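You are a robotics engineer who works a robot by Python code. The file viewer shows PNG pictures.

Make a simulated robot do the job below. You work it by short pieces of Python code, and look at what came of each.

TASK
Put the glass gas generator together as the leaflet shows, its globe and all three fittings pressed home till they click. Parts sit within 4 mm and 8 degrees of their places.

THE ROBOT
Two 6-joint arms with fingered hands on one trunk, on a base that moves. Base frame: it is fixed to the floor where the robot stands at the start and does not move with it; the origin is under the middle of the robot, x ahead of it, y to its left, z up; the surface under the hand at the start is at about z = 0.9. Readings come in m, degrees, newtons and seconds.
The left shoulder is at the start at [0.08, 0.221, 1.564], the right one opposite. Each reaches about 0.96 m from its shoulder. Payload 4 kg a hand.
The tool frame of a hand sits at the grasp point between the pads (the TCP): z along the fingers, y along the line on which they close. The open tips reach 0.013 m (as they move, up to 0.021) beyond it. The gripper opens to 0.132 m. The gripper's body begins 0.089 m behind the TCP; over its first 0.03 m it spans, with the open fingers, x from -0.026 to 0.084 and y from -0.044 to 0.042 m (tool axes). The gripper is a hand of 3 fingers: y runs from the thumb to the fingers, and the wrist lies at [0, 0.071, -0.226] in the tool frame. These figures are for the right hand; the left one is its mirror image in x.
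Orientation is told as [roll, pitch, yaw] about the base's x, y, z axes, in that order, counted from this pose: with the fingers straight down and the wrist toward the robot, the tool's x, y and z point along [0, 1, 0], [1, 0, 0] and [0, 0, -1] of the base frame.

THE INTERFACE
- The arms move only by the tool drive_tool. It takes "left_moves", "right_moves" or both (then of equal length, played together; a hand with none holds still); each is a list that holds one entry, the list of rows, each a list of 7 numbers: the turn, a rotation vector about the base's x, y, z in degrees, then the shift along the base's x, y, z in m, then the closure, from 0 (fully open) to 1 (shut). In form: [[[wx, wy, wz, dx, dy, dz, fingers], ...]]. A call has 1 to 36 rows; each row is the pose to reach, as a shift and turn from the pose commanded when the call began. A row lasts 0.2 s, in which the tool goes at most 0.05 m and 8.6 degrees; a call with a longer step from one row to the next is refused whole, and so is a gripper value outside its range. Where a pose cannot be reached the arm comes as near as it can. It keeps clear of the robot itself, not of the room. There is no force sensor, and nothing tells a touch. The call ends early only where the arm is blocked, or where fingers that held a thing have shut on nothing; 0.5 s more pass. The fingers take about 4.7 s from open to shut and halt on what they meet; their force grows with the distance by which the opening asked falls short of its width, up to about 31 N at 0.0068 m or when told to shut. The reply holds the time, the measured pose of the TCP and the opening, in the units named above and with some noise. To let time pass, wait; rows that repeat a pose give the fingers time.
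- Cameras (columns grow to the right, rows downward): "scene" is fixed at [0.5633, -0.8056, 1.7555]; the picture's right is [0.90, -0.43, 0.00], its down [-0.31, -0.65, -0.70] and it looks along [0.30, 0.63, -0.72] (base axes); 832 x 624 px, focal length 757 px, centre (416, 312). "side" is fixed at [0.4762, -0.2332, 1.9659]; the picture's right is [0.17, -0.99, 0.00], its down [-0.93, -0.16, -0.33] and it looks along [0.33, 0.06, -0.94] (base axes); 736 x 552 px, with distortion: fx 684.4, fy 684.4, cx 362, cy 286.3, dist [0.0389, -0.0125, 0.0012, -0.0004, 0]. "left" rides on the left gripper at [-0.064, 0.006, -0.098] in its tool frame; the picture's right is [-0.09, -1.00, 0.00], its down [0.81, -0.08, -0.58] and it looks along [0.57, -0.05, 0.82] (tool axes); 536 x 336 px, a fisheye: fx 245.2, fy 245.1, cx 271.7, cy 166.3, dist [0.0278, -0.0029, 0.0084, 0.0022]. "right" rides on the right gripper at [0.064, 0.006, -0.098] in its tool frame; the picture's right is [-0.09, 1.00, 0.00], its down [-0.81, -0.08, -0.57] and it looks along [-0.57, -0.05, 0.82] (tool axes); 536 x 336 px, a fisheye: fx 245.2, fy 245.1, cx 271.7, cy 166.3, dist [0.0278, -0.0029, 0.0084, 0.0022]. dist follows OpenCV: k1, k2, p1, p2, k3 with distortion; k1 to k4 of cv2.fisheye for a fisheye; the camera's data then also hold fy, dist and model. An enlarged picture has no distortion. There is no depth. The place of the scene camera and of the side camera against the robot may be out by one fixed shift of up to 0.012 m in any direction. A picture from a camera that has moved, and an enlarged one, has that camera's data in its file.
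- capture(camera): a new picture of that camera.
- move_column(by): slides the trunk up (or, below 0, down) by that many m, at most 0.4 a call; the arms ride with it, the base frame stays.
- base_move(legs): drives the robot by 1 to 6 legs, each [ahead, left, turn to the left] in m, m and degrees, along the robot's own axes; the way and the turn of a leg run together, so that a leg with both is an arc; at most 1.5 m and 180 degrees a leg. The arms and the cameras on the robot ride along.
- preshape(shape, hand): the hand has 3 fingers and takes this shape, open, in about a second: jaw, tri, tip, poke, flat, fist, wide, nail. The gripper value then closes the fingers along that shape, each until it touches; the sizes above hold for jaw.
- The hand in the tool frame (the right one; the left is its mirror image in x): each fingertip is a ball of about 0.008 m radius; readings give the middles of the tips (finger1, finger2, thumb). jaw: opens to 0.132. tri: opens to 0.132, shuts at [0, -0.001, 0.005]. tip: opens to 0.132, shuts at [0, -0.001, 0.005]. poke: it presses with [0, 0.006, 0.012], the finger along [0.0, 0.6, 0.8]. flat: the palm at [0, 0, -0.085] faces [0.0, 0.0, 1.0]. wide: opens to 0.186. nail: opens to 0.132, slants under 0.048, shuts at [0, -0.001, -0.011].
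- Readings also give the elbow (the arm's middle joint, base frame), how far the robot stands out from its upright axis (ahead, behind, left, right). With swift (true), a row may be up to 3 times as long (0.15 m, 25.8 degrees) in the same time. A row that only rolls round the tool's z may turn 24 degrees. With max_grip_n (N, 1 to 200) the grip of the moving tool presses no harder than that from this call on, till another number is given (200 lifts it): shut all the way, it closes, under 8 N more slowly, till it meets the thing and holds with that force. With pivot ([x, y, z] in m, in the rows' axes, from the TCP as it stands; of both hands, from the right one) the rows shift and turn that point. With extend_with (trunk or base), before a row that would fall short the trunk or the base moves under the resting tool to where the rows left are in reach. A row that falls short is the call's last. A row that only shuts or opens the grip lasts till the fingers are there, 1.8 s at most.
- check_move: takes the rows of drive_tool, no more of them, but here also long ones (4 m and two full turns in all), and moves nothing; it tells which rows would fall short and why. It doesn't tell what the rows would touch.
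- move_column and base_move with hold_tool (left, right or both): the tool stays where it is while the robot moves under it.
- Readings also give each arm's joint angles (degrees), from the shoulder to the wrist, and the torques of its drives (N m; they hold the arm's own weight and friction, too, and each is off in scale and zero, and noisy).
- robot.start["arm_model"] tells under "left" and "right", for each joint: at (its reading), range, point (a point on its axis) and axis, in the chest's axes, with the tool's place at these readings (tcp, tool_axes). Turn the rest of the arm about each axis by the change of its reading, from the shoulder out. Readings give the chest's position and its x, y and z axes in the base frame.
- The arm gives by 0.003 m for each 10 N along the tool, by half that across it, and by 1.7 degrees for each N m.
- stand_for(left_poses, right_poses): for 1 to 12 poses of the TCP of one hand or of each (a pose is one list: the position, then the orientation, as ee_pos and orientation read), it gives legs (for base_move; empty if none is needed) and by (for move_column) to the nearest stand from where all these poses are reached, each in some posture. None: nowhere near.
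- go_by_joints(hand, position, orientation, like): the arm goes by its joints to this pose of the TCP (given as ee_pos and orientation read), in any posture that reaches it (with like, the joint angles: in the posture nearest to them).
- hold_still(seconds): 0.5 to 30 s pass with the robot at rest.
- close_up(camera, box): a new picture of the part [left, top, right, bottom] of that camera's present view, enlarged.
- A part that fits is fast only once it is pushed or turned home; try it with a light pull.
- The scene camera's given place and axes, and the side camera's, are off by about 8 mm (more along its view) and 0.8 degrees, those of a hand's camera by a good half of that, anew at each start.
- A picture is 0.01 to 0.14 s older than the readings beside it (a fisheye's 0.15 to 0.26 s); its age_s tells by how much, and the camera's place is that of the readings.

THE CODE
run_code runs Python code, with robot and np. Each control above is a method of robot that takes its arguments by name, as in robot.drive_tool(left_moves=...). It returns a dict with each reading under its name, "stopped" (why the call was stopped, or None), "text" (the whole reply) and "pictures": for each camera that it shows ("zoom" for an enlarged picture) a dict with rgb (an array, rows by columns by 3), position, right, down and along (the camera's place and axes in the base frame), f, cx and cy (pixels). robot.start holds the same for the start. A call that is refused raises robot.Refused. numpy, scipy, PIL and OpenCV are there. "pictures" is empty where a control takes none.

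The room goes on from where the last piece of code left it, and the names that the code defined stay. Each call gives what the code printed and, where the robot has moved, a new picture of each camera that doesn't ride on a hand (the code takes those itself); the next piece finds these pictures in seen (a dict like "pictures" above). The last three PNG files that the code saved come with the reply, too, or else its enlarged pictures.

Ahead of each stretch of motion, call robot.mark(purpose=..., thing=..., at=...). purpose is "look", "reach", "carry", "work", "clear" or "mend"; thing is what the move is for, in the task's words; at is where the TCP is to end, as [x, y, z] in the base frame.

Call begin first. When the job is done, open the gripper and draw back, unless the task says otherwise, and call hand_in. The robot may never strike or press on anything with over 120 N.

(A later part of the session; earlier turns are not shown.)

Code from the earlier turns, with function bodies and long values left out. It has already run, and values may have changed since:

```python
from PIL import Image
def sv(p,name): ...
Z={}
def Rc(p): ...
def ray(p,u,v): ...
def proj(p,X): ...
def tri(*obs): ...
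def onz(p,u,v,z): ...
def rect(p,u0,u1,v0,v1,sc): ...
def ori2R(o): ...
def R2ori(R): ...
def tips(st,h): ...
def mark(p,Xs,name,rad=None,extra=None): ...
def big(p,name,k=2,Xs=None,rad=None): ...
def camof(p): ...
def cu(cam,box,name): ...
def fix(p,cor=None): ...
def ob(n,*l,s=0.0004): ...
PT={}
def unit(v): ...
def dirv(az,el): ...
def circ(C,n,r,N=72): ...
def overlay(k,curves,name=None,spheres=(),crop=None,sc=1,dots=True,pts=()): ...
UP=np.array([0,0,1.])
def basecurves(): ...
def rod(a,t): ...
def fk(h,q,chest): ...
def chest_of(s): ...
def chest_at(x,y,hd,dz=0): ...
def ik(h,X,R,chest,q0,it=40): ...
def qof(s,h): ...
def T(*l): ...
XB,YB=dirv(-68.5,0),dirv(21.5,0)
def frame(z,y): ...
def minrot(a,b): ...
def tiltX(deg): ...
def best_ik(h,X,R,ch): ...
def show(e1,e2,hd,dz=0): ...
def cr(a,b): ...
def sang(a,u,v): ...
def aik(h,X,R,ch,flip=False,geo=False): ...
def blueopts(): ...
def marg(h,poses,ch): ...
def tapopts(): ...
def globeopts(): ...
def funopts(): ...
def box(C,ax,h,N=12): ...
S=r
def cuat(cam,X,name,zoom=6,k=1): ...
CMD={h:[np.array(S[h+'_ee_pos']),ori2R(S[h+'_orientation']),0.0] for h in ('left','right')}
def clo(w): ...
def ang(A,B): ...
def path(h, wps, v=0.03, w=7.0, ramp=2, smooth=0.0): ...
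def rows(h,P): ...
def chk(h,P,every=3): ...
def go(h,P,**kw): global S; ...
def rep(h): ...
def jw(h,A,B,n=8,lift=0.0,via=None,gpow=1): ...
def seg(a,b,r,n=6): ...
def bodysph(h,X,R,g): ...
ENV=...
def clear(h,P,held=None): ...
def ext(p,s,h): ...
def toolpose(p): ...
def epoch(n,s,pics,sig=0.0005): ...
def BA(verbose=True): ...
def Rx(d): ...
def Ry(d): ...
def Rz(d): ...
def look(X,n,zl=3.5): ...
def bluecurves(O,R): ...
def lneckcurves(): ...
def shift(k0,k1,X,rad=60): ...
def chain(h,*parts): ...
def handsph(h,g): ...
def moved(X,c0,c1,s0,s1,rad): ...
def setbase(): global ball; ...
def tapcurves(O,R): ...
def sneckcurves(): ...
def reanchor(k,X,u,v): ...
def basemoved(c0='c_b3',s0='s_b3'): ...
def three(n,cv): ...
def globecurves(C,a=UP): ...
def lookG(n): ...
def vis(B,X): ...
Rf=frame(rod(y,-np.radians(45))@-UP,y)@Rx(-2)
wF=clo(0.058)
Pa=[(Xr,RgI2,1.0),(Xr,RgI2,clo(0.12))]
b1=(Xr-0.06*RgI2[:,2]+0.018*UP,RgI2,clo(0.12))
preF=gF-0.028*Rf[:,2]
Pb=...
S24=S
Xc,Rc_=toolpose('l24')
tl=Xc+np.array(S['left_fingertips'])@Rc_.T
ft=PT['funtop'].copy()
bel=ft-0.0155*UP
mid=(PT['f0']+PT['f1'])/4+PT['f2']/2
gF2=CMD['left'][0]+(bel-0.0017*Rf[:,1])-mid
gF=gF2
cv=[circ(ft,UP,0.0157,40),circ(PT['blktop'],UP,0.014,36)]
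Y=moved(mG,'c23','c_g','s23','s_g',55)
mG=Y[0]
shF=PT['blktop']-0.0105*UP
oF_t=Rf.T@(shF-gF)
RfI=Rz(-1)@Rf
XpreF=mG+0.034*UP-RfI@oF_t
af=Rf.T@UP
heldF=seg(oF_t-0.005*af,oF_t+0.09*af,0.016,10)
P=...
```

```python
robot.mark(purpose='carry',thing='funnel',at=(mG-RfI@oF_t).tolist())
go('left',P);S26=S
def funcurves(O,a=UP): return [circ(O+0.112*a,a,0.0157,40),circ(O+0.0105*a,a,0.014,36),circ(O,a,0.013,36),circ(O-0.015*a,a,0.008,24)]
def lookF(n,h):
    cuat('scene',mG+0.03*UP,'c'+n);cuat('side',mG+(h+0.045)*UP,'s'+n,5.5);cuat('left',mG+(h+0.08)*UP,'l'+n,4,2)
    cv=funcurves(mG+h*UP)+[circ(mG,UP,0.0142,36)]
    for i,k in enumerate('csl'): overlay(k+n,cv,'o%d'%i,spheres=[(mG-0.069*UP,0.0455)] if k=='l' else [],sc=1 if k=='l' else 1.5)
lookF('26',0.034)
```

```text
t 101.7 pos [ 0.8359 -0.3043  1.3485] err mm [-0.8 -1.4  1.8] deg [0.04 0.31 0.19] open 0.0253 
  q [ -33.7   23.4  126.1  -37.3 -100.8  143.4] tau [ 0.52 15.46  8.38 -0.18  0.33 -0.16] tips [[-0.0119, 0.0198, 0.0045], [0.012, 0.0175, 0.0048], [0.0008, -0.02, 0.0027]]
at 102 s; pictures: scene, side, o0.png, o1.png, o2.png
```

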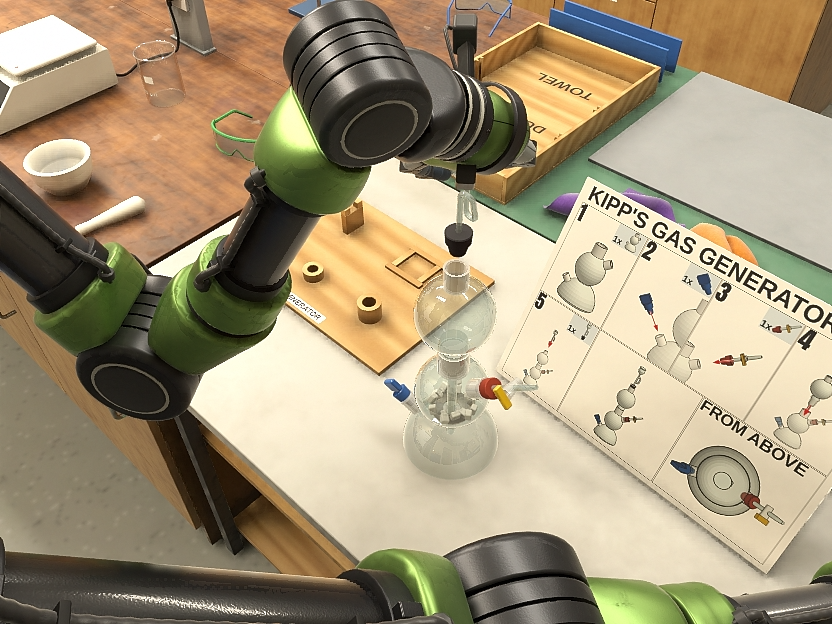

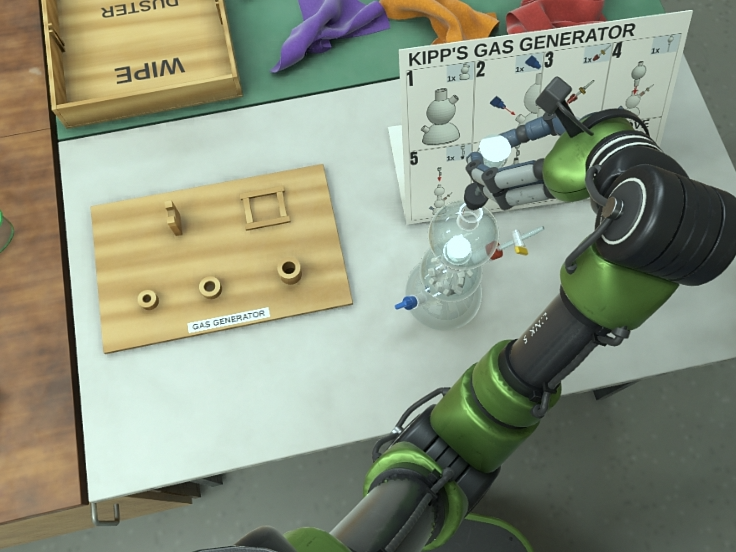

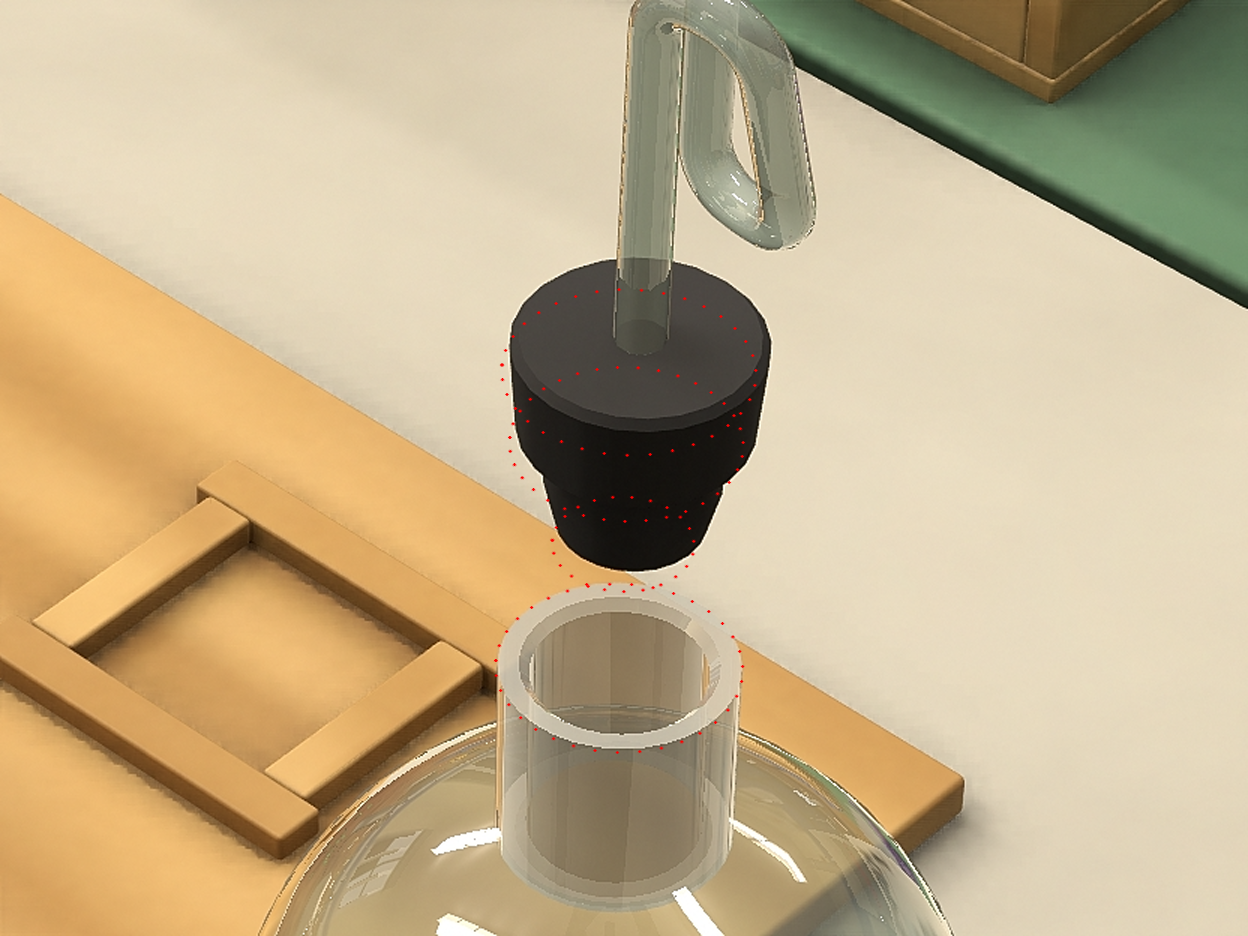

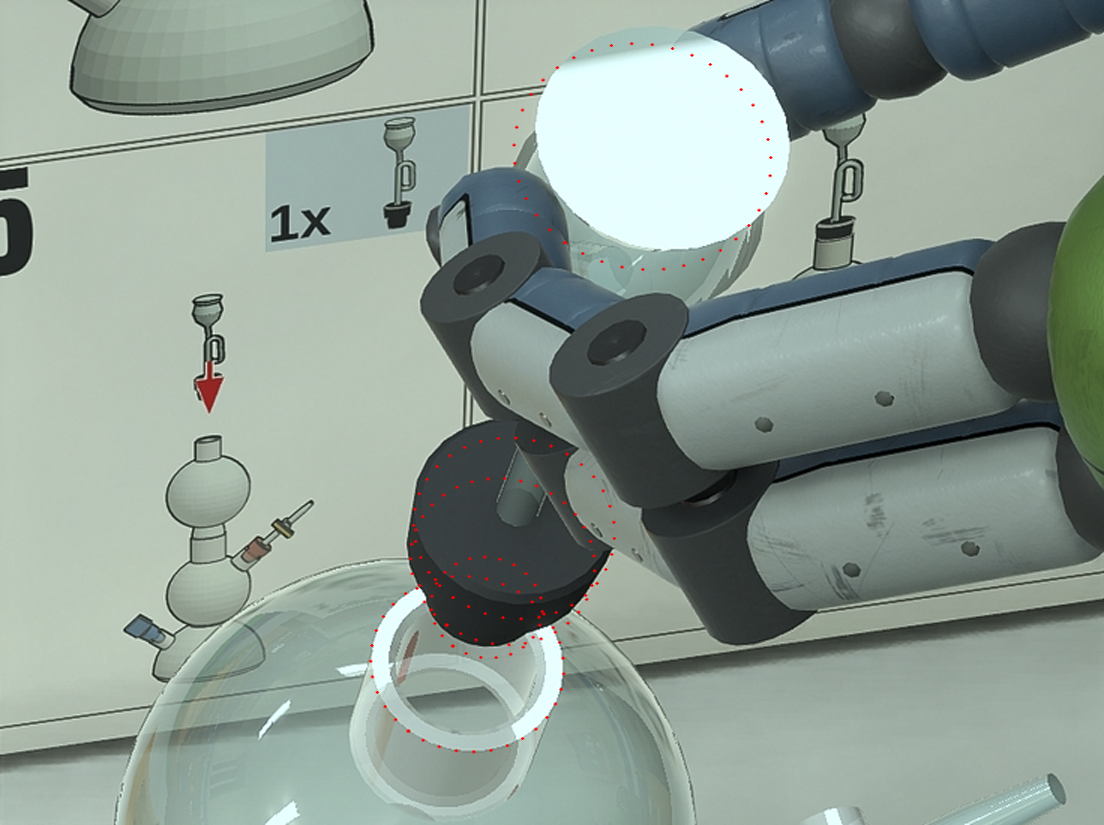

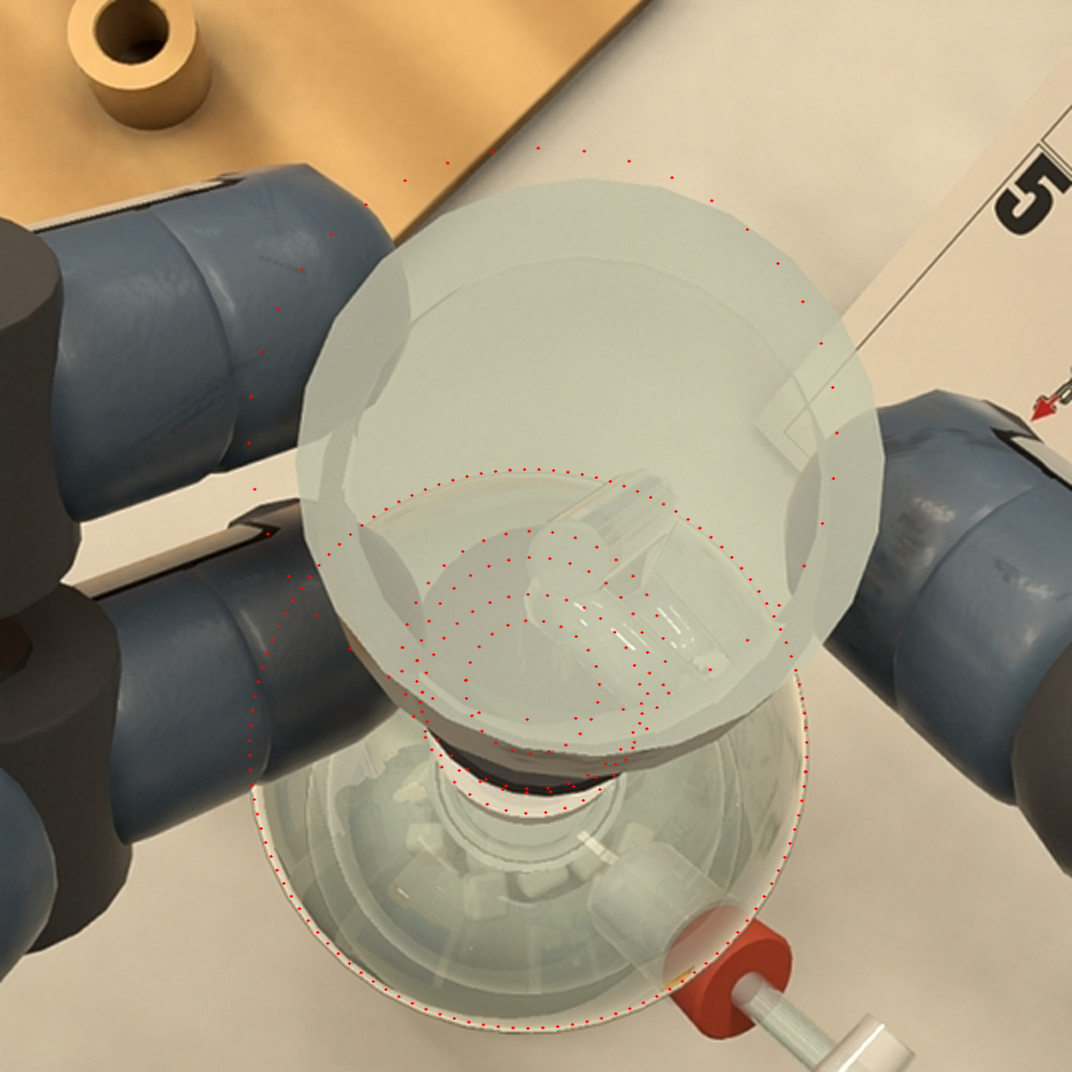

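```python
Bt,e=T(('c26',641/1.5,338/1.5),('s26',518/1.5,506/1.5));print((Bt-mG)*1000,e)
Tp=onz(fix('s26'),663/1.5,138.5/1.5,Bt[2]+0.1005);print((Tp-mG)*1000,(T(('s26',663/1.5,138.5/1.5),('l26',591,466))[0]-mG)*1000)
axn=unit(Tp-Bt);D=minrot(axn,UP);RfI2=D@RfI
X=CMD['left'][0];B2=X+D@(Bt-X)
X0=X+np.r_[(mG-B2)[:2],0];gap=Bt[2]-0.0118-mG[2];print(X0-X,gap,ang(RfI2,RfI))
XhomeF=X0-gap*UP
assert np.linalg.norm(X0-X)<0.005
go('left',path('left',[(X0-0.01*UP,RfI2,1.0),(XhomeF+0.003*UP,RfI2,1.0)],v=0.0045))
basemoved('c_b4','s_b4');lookF('27',0.003)
```

```text
[ 1.4236  0.0985 48.472 ] [0.0001, 0.0001]
[  0.9057  -1.9884 148.972 ] [  1.5203  -2.7118 147.249 ]
[-0.001   0.0017  0.    ] 0.03667197535047073 1.2256138769691123
t 104.2 pos [ 0.8359 -0.3009  1.313 ] err mm [0.2 0.3 0. ] deg [-0.07 -0.05  0.11] open 0.0256 
  q [-33.   18.8 126.  -35.6 -96.6 147. ] tau [ 0.76 13.03  7.53 -0.21  0.25 -0.05] tips [[-0.0119, 0.0198, 0.0045], [0.012, 0.0175, 0.0048], [0.0008, -0.02, 0.0027]]
base shift mm: scene (array([-0.31,  0.13]), 0.78) side (array([-0.12,  0.48]), 0.77) neck(side) (array([-0.18,  0.59]), 0.53)
at 104 s; pictures: scene, side, o0.png, o1.png, o2.png
```

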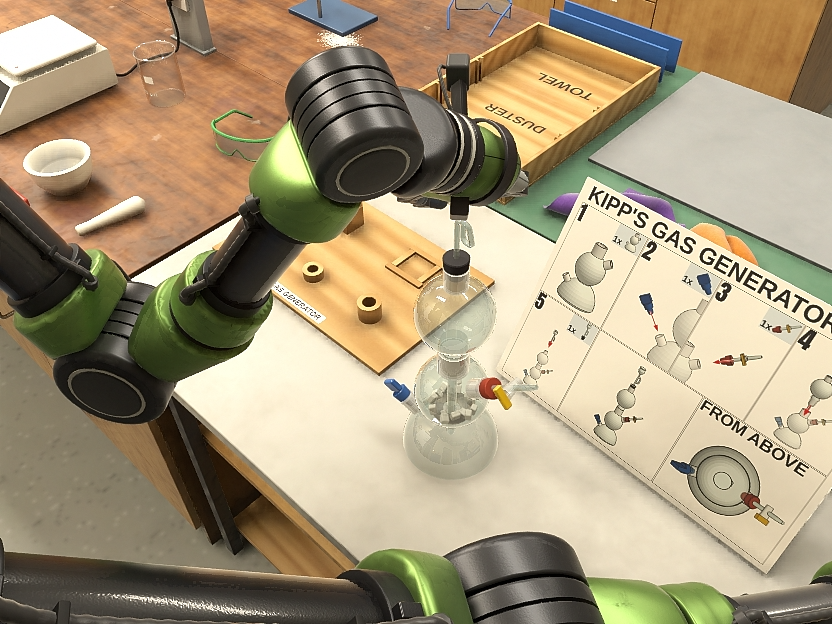

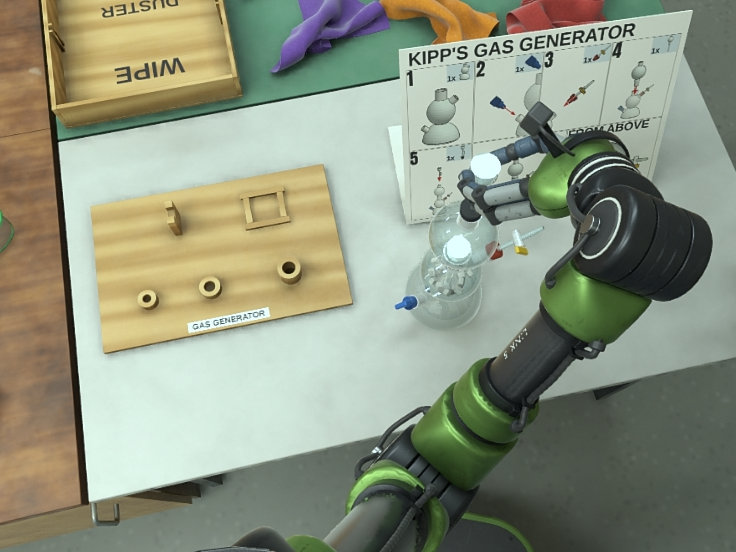

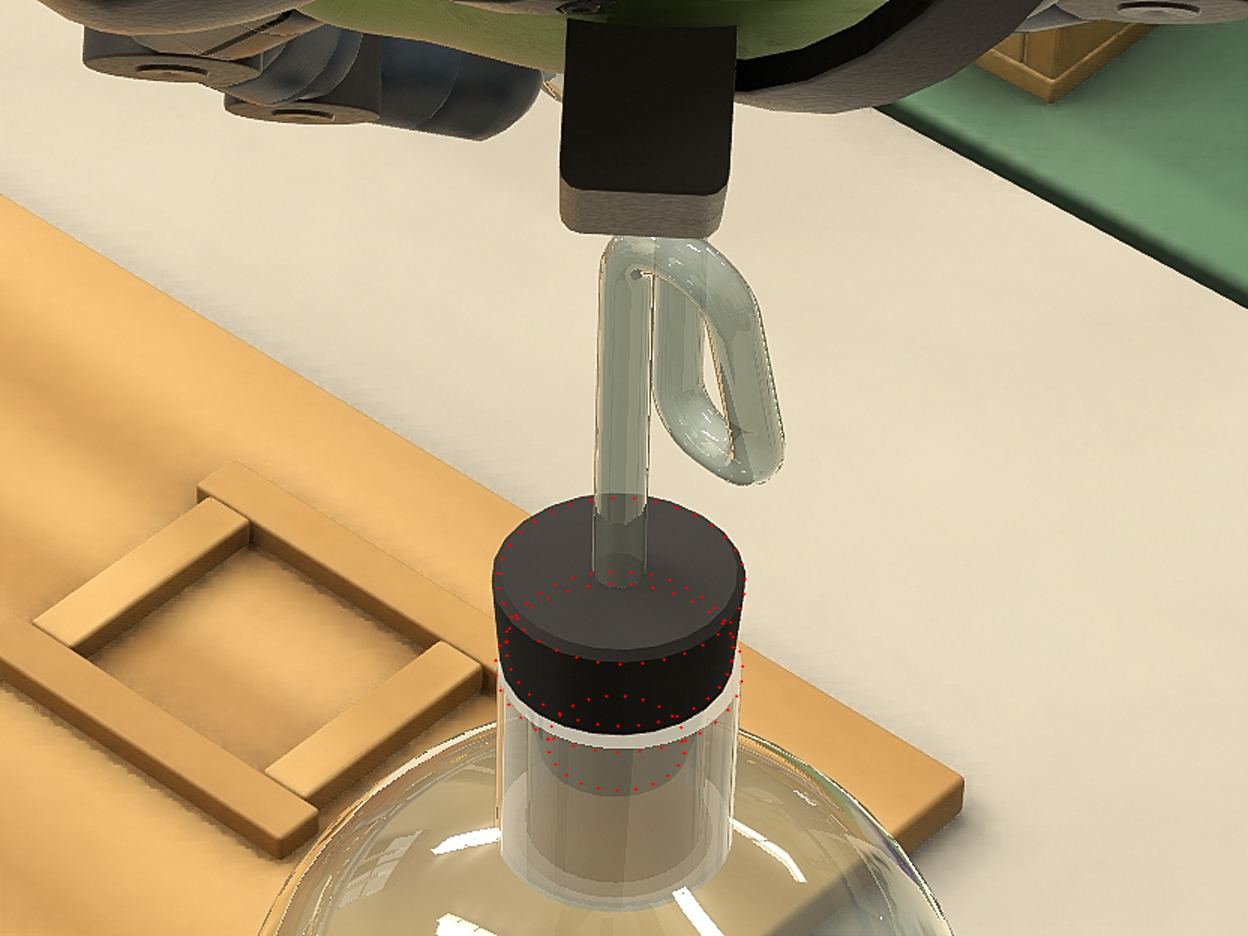

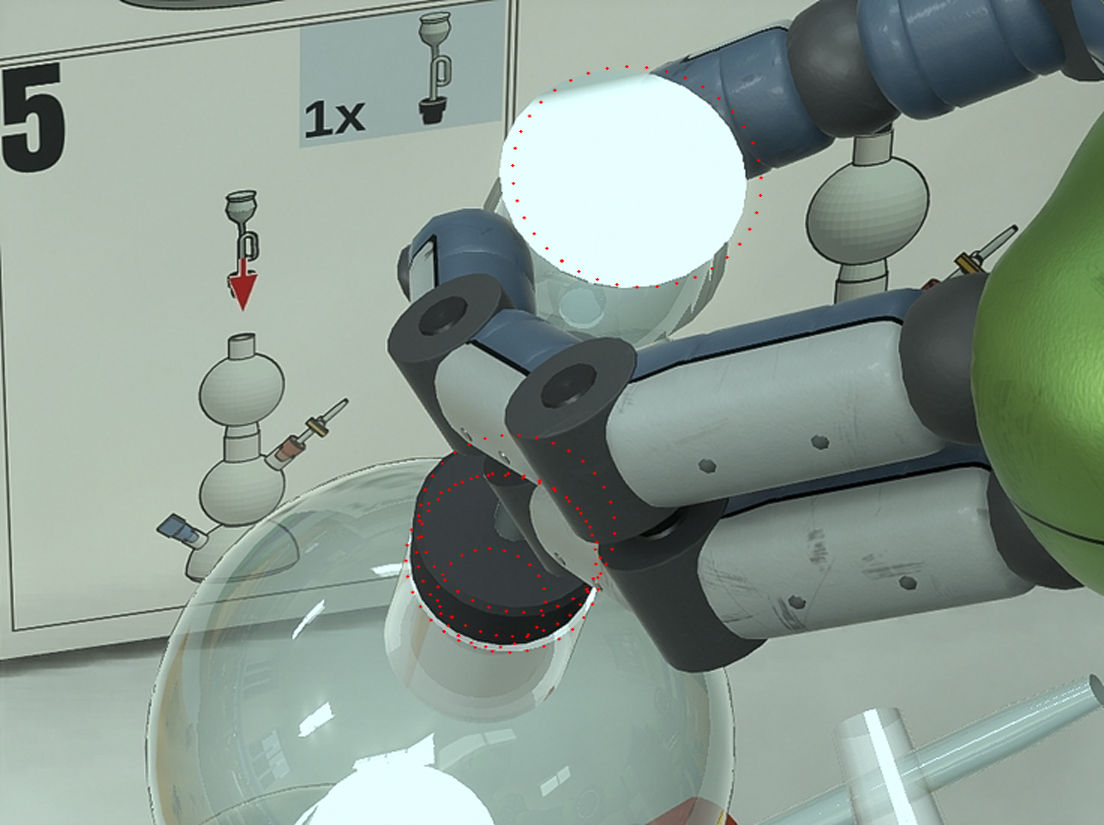

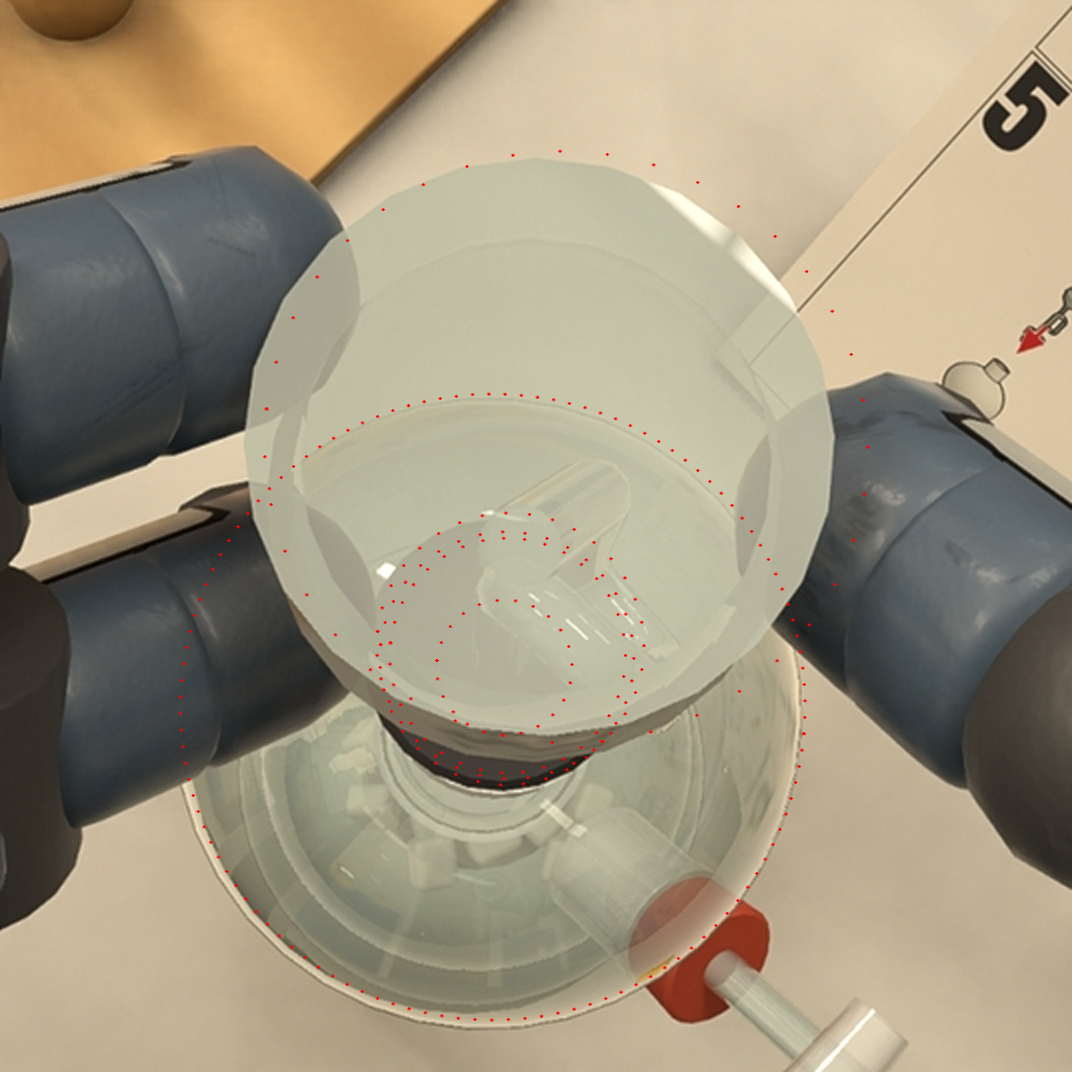

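```python
XhomeF=CMD['left'][0]-0.0018*UP
X1=XhomeF+np.array([0.0008,0.0003,-0.0045])
robot.mark(purpose='work',thing='funnel',at=X1.tolist())
go('left',path('left',[(XhomeF,RfI2,1.0),(X1,RfI2,1.0)],v=0.0016))
basemoved('c_b4','s_b4');lookF('28',0.001)
print('bung',shift('c27','c28',mG+0.018*UP,45),'globe neck',shift('c27','c28',mG-0.03*UP,50))
```

```text
t 105.5 pos [ 0.8353 -0.3022  1.3115] err mm [-1.2 -1.3  4.8] deg [ 0.18 -0.43  0.11] open 0.026 
  q [-33.   18.5 125.7 -35.6 -96.  147.3] tau [ 1.45  8.32  3.24  0.37 -0.96  0.7 ] tips [[-0.0119, 0.0198, 0.0045], [0.0115, 0.0179, 0.0039], [0.0008, -0.02, 0.0027]]
base shift mm: scene (array([-0.32,  0.13]), 0.78) side (array([-0.13,  0.49]), 0.76) neck(side) (array([-0.2 ,  0.59]), 0.53)
bung (array([0.38, 0.82]), 0.98) globe neck (array([-0., -0.]), 0.91)
at 106 s; pictures: scene, side, o0.png, o1.png, o2.png
```

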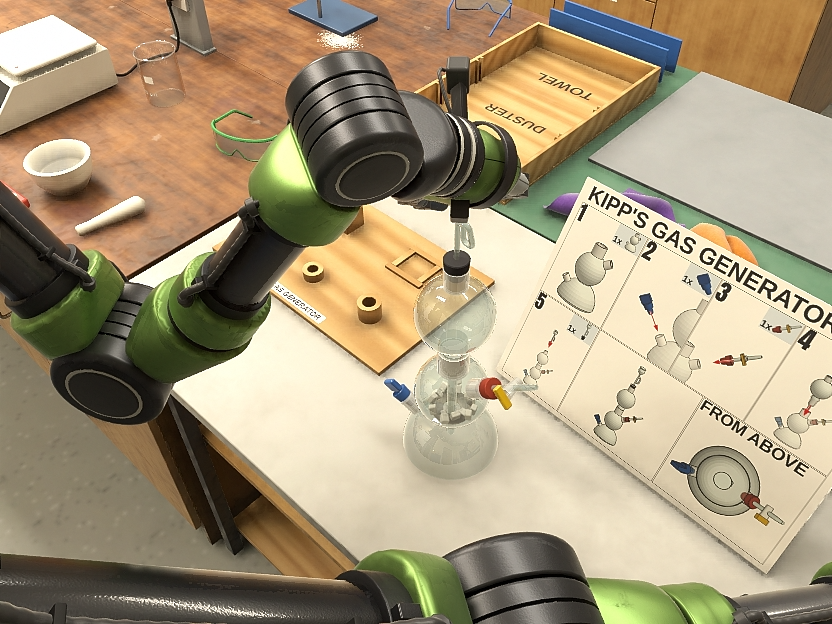

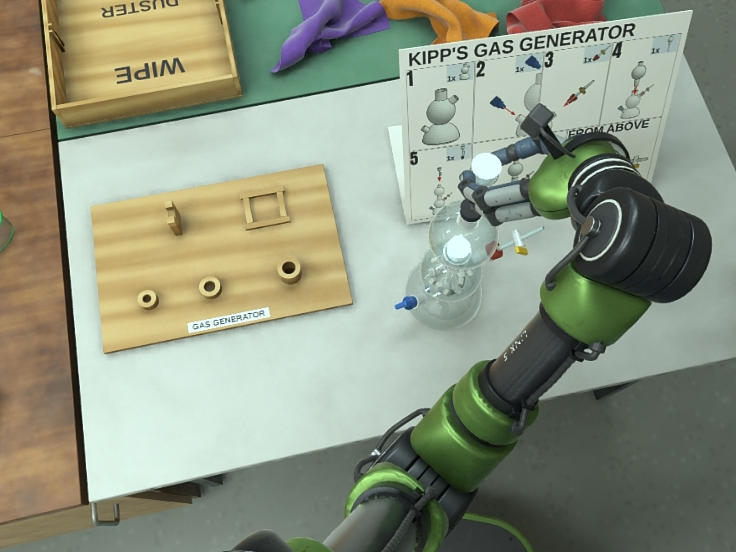

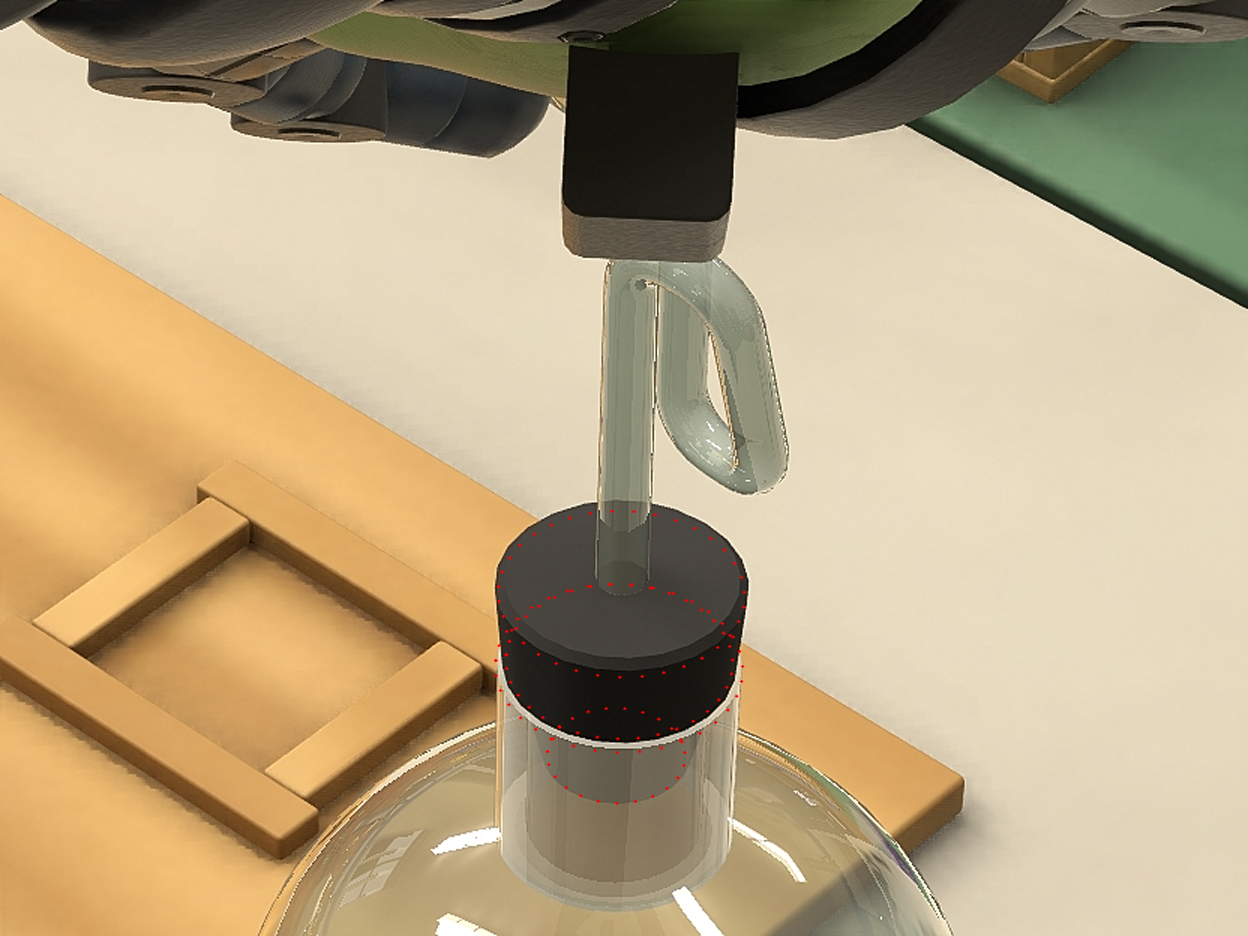

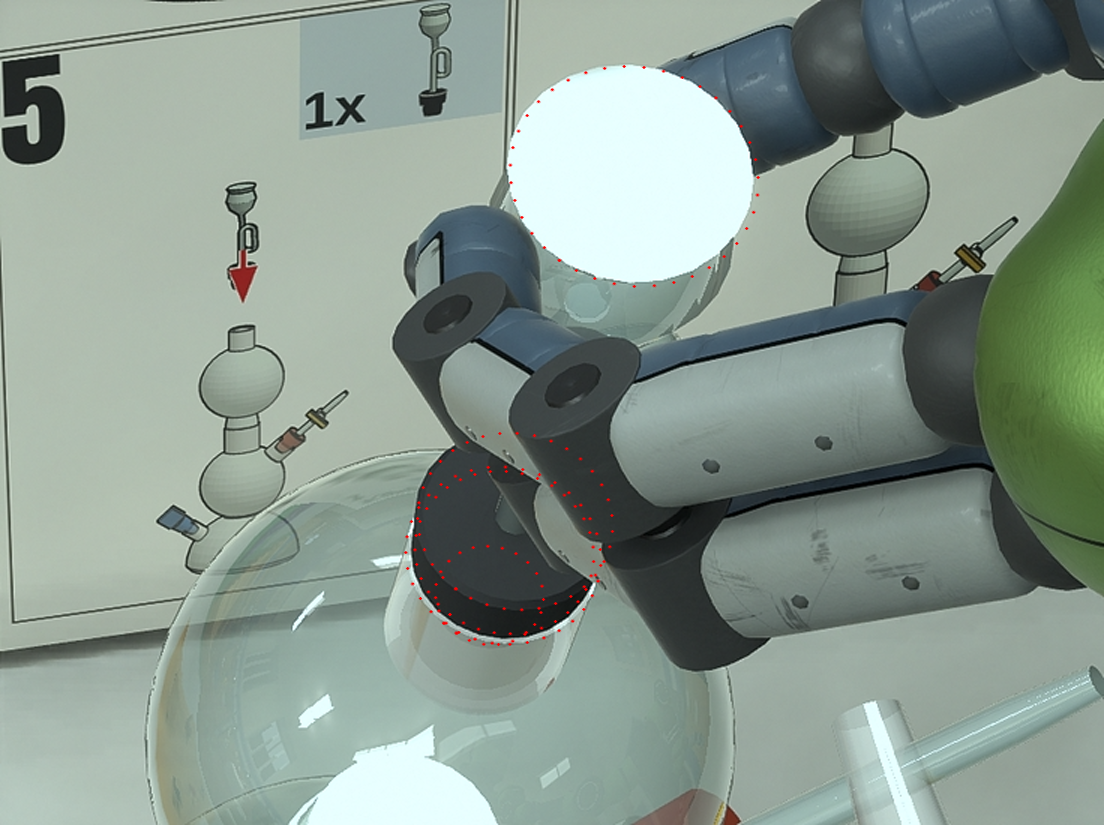

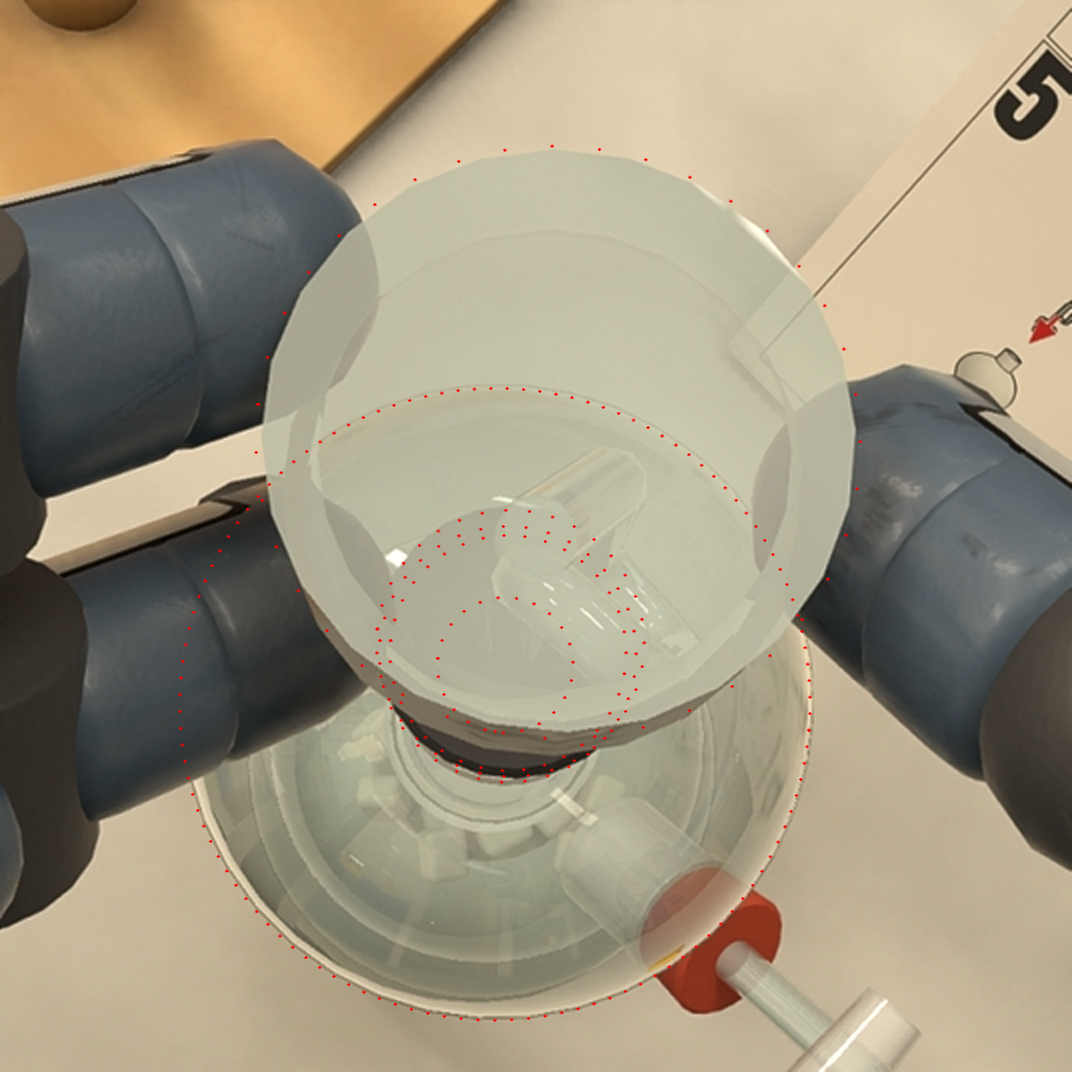

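```python
XnF=XhomeF+np.array([0,-0.001,0.0005])
X1=XnF+np.array([-0.0003,-0.0005,0.0029])
robot.mark(purpose='work',thing='funnel',at=X1.tolist())
go('left',path('left',[(XnF,RfI2,1.0),(X1,RfI2,1.0)],v=0.0018))
basemoved('c_b4','s_b4');lookF('29',0.001)
print('bung',shift('c28','c29',mG+0.018*UP,45),'globe neck',shift('c28','c29',mG-0.03*UP,50))
Image.fromarray(np.hstack([Z['c28']['rgb'][:,266:566],Z['c29']['rgb'][:,266:566]])).resize((900,936),Image.BICUBIC).save('o2.png')
```

```text
t 107.5 pos [ 0.8345 -0.3031  1.3156] err mm [-0.9 -0.4  1. ] deg [-0.04 -0.19  0.11] open 0.0257 
  q [-33.3  19.1 125.9 -35.8 -96.9 147. ] tau [ 0.21 15.18  7.73 -0.39  0.31 -0.03] tips [[-0.0119, 0.0198, 0.0045], [0.0115, 0.0179, 0.0039], [0.0008, -0.02, 0.0027]]
base shift mm: scene (array([-0.31,  0.13]), 0.78) side (array([-0.12,  0.48]), 0.77) neck(side) (array([-0.18,  0.59]), 0.53)
bung (array([-0.19, -2.17]), 0.98) globe neck (array([0.04, 0.  ]), 0.89)
at 108 s; pictures: scene, side, o0.png, o1.png, o2.png
```

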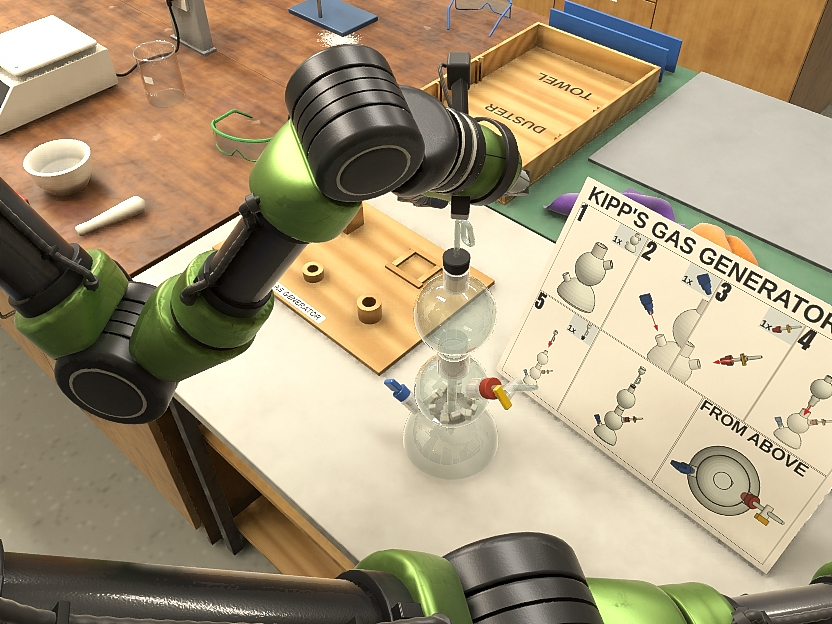

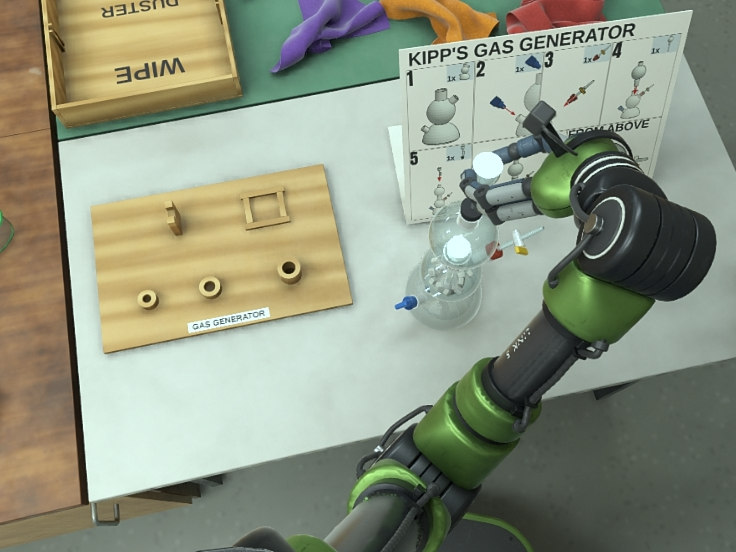

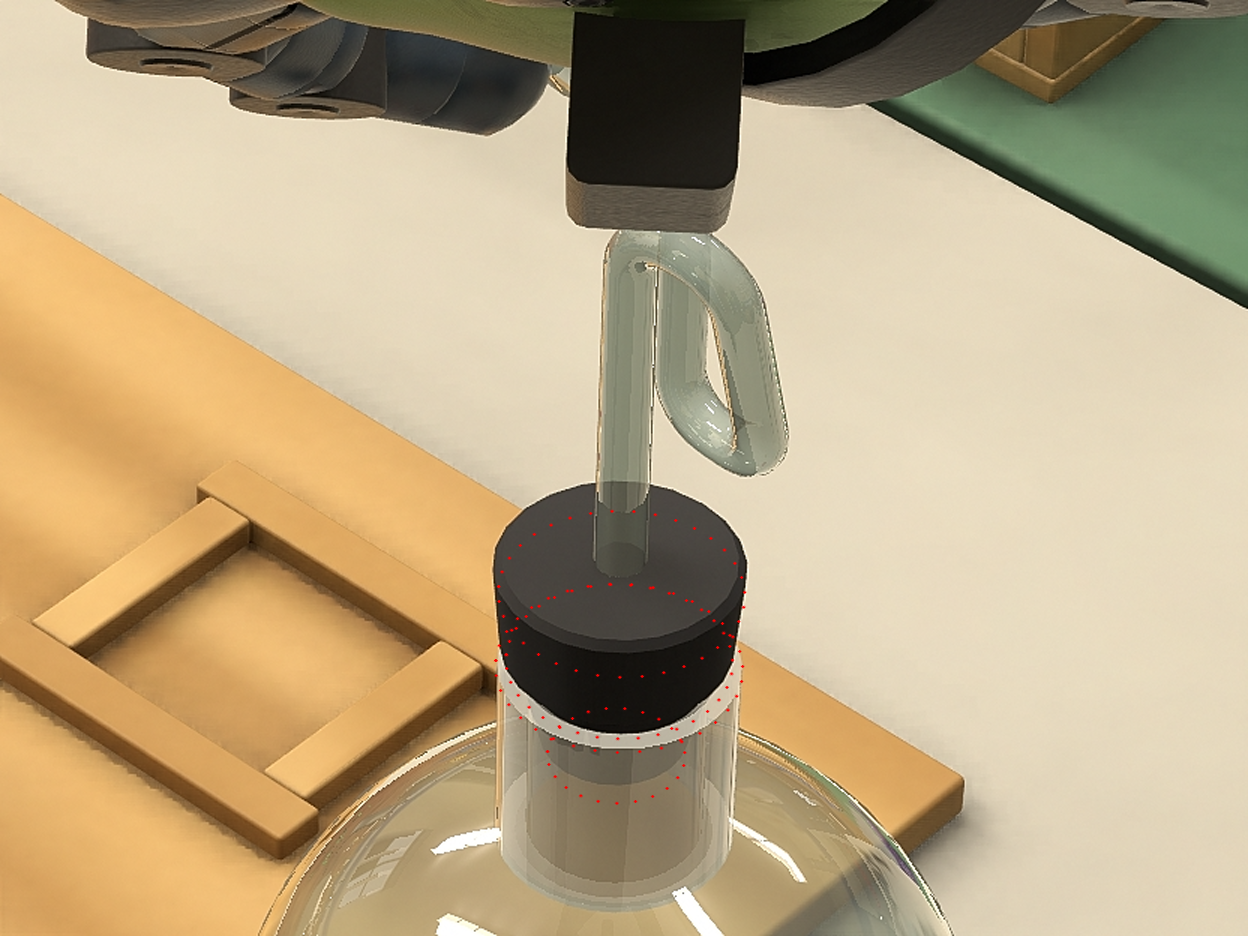

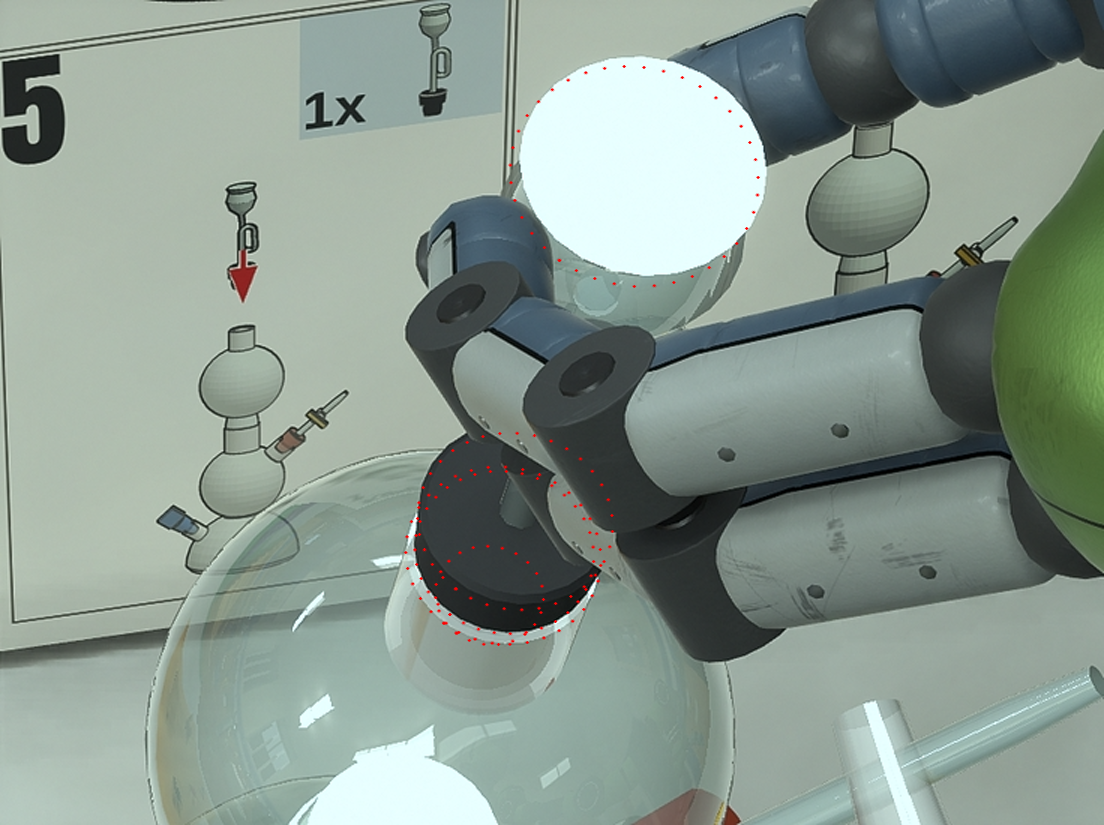

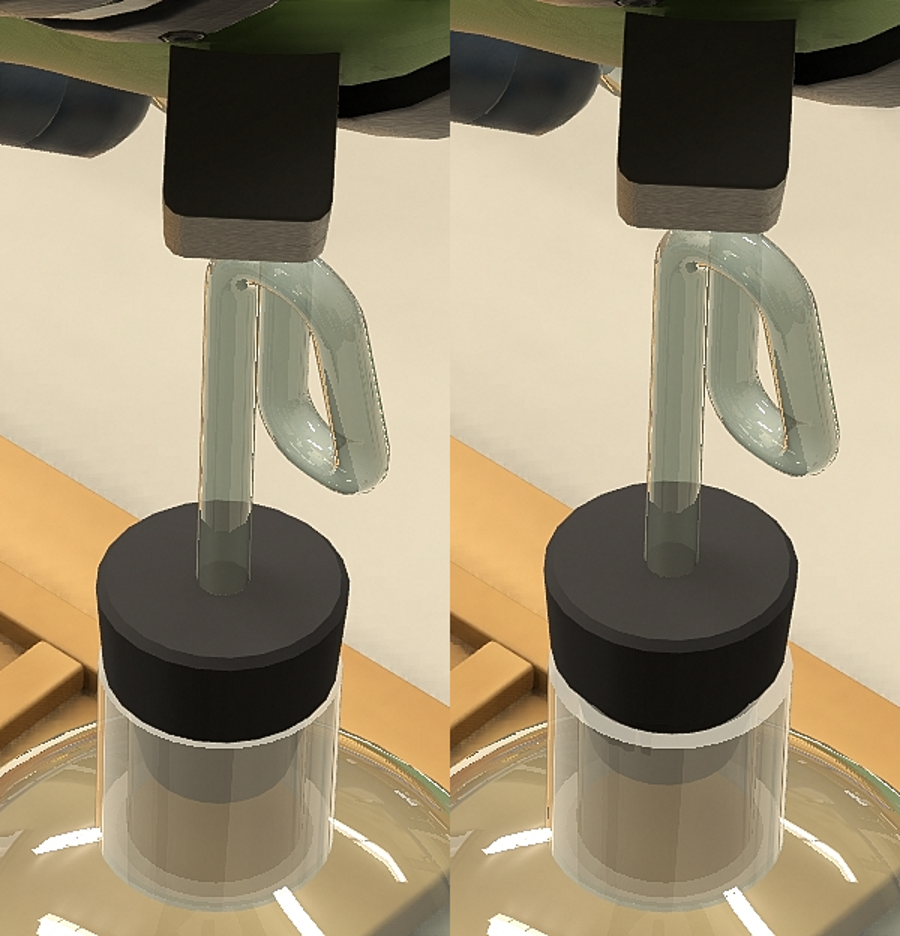

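```python
XnF=XhomeF+np.array([0.0002,-0.0008,0.0005])
X1=XnF+np.array([0.0012,0.0014,-0.008])
robot.mark(purpose='mend',thing='funnel',at=(XnF+0.02*UP).tolist())
go('left',path('left',[(XnF+0.02*UP,RfI2,1.0)],v=0.005),max_grip_n=27)
lookF('30',0.021)
```

```text
t 109.0 pos [ 0.8352 -0.3027  1.3299] err mm [-0.7 -0.7 -1.8] deg [-0.02  0.03  0.11] open 0.0254 
  q [-33.2  21.1 126.5 -35.9 -99.1 145.3] tau [ 0.49 14.97  8.7  -0.28  0.28 -0.15] tips [[-0.0119, 0.0198, 0.0045], [0.0115, 0.0179, 0.0039], [0.0008, -0.02, 0.0027]]
at 109 s; pictures: scene, side, o0.png, o1.png, o2.png
```

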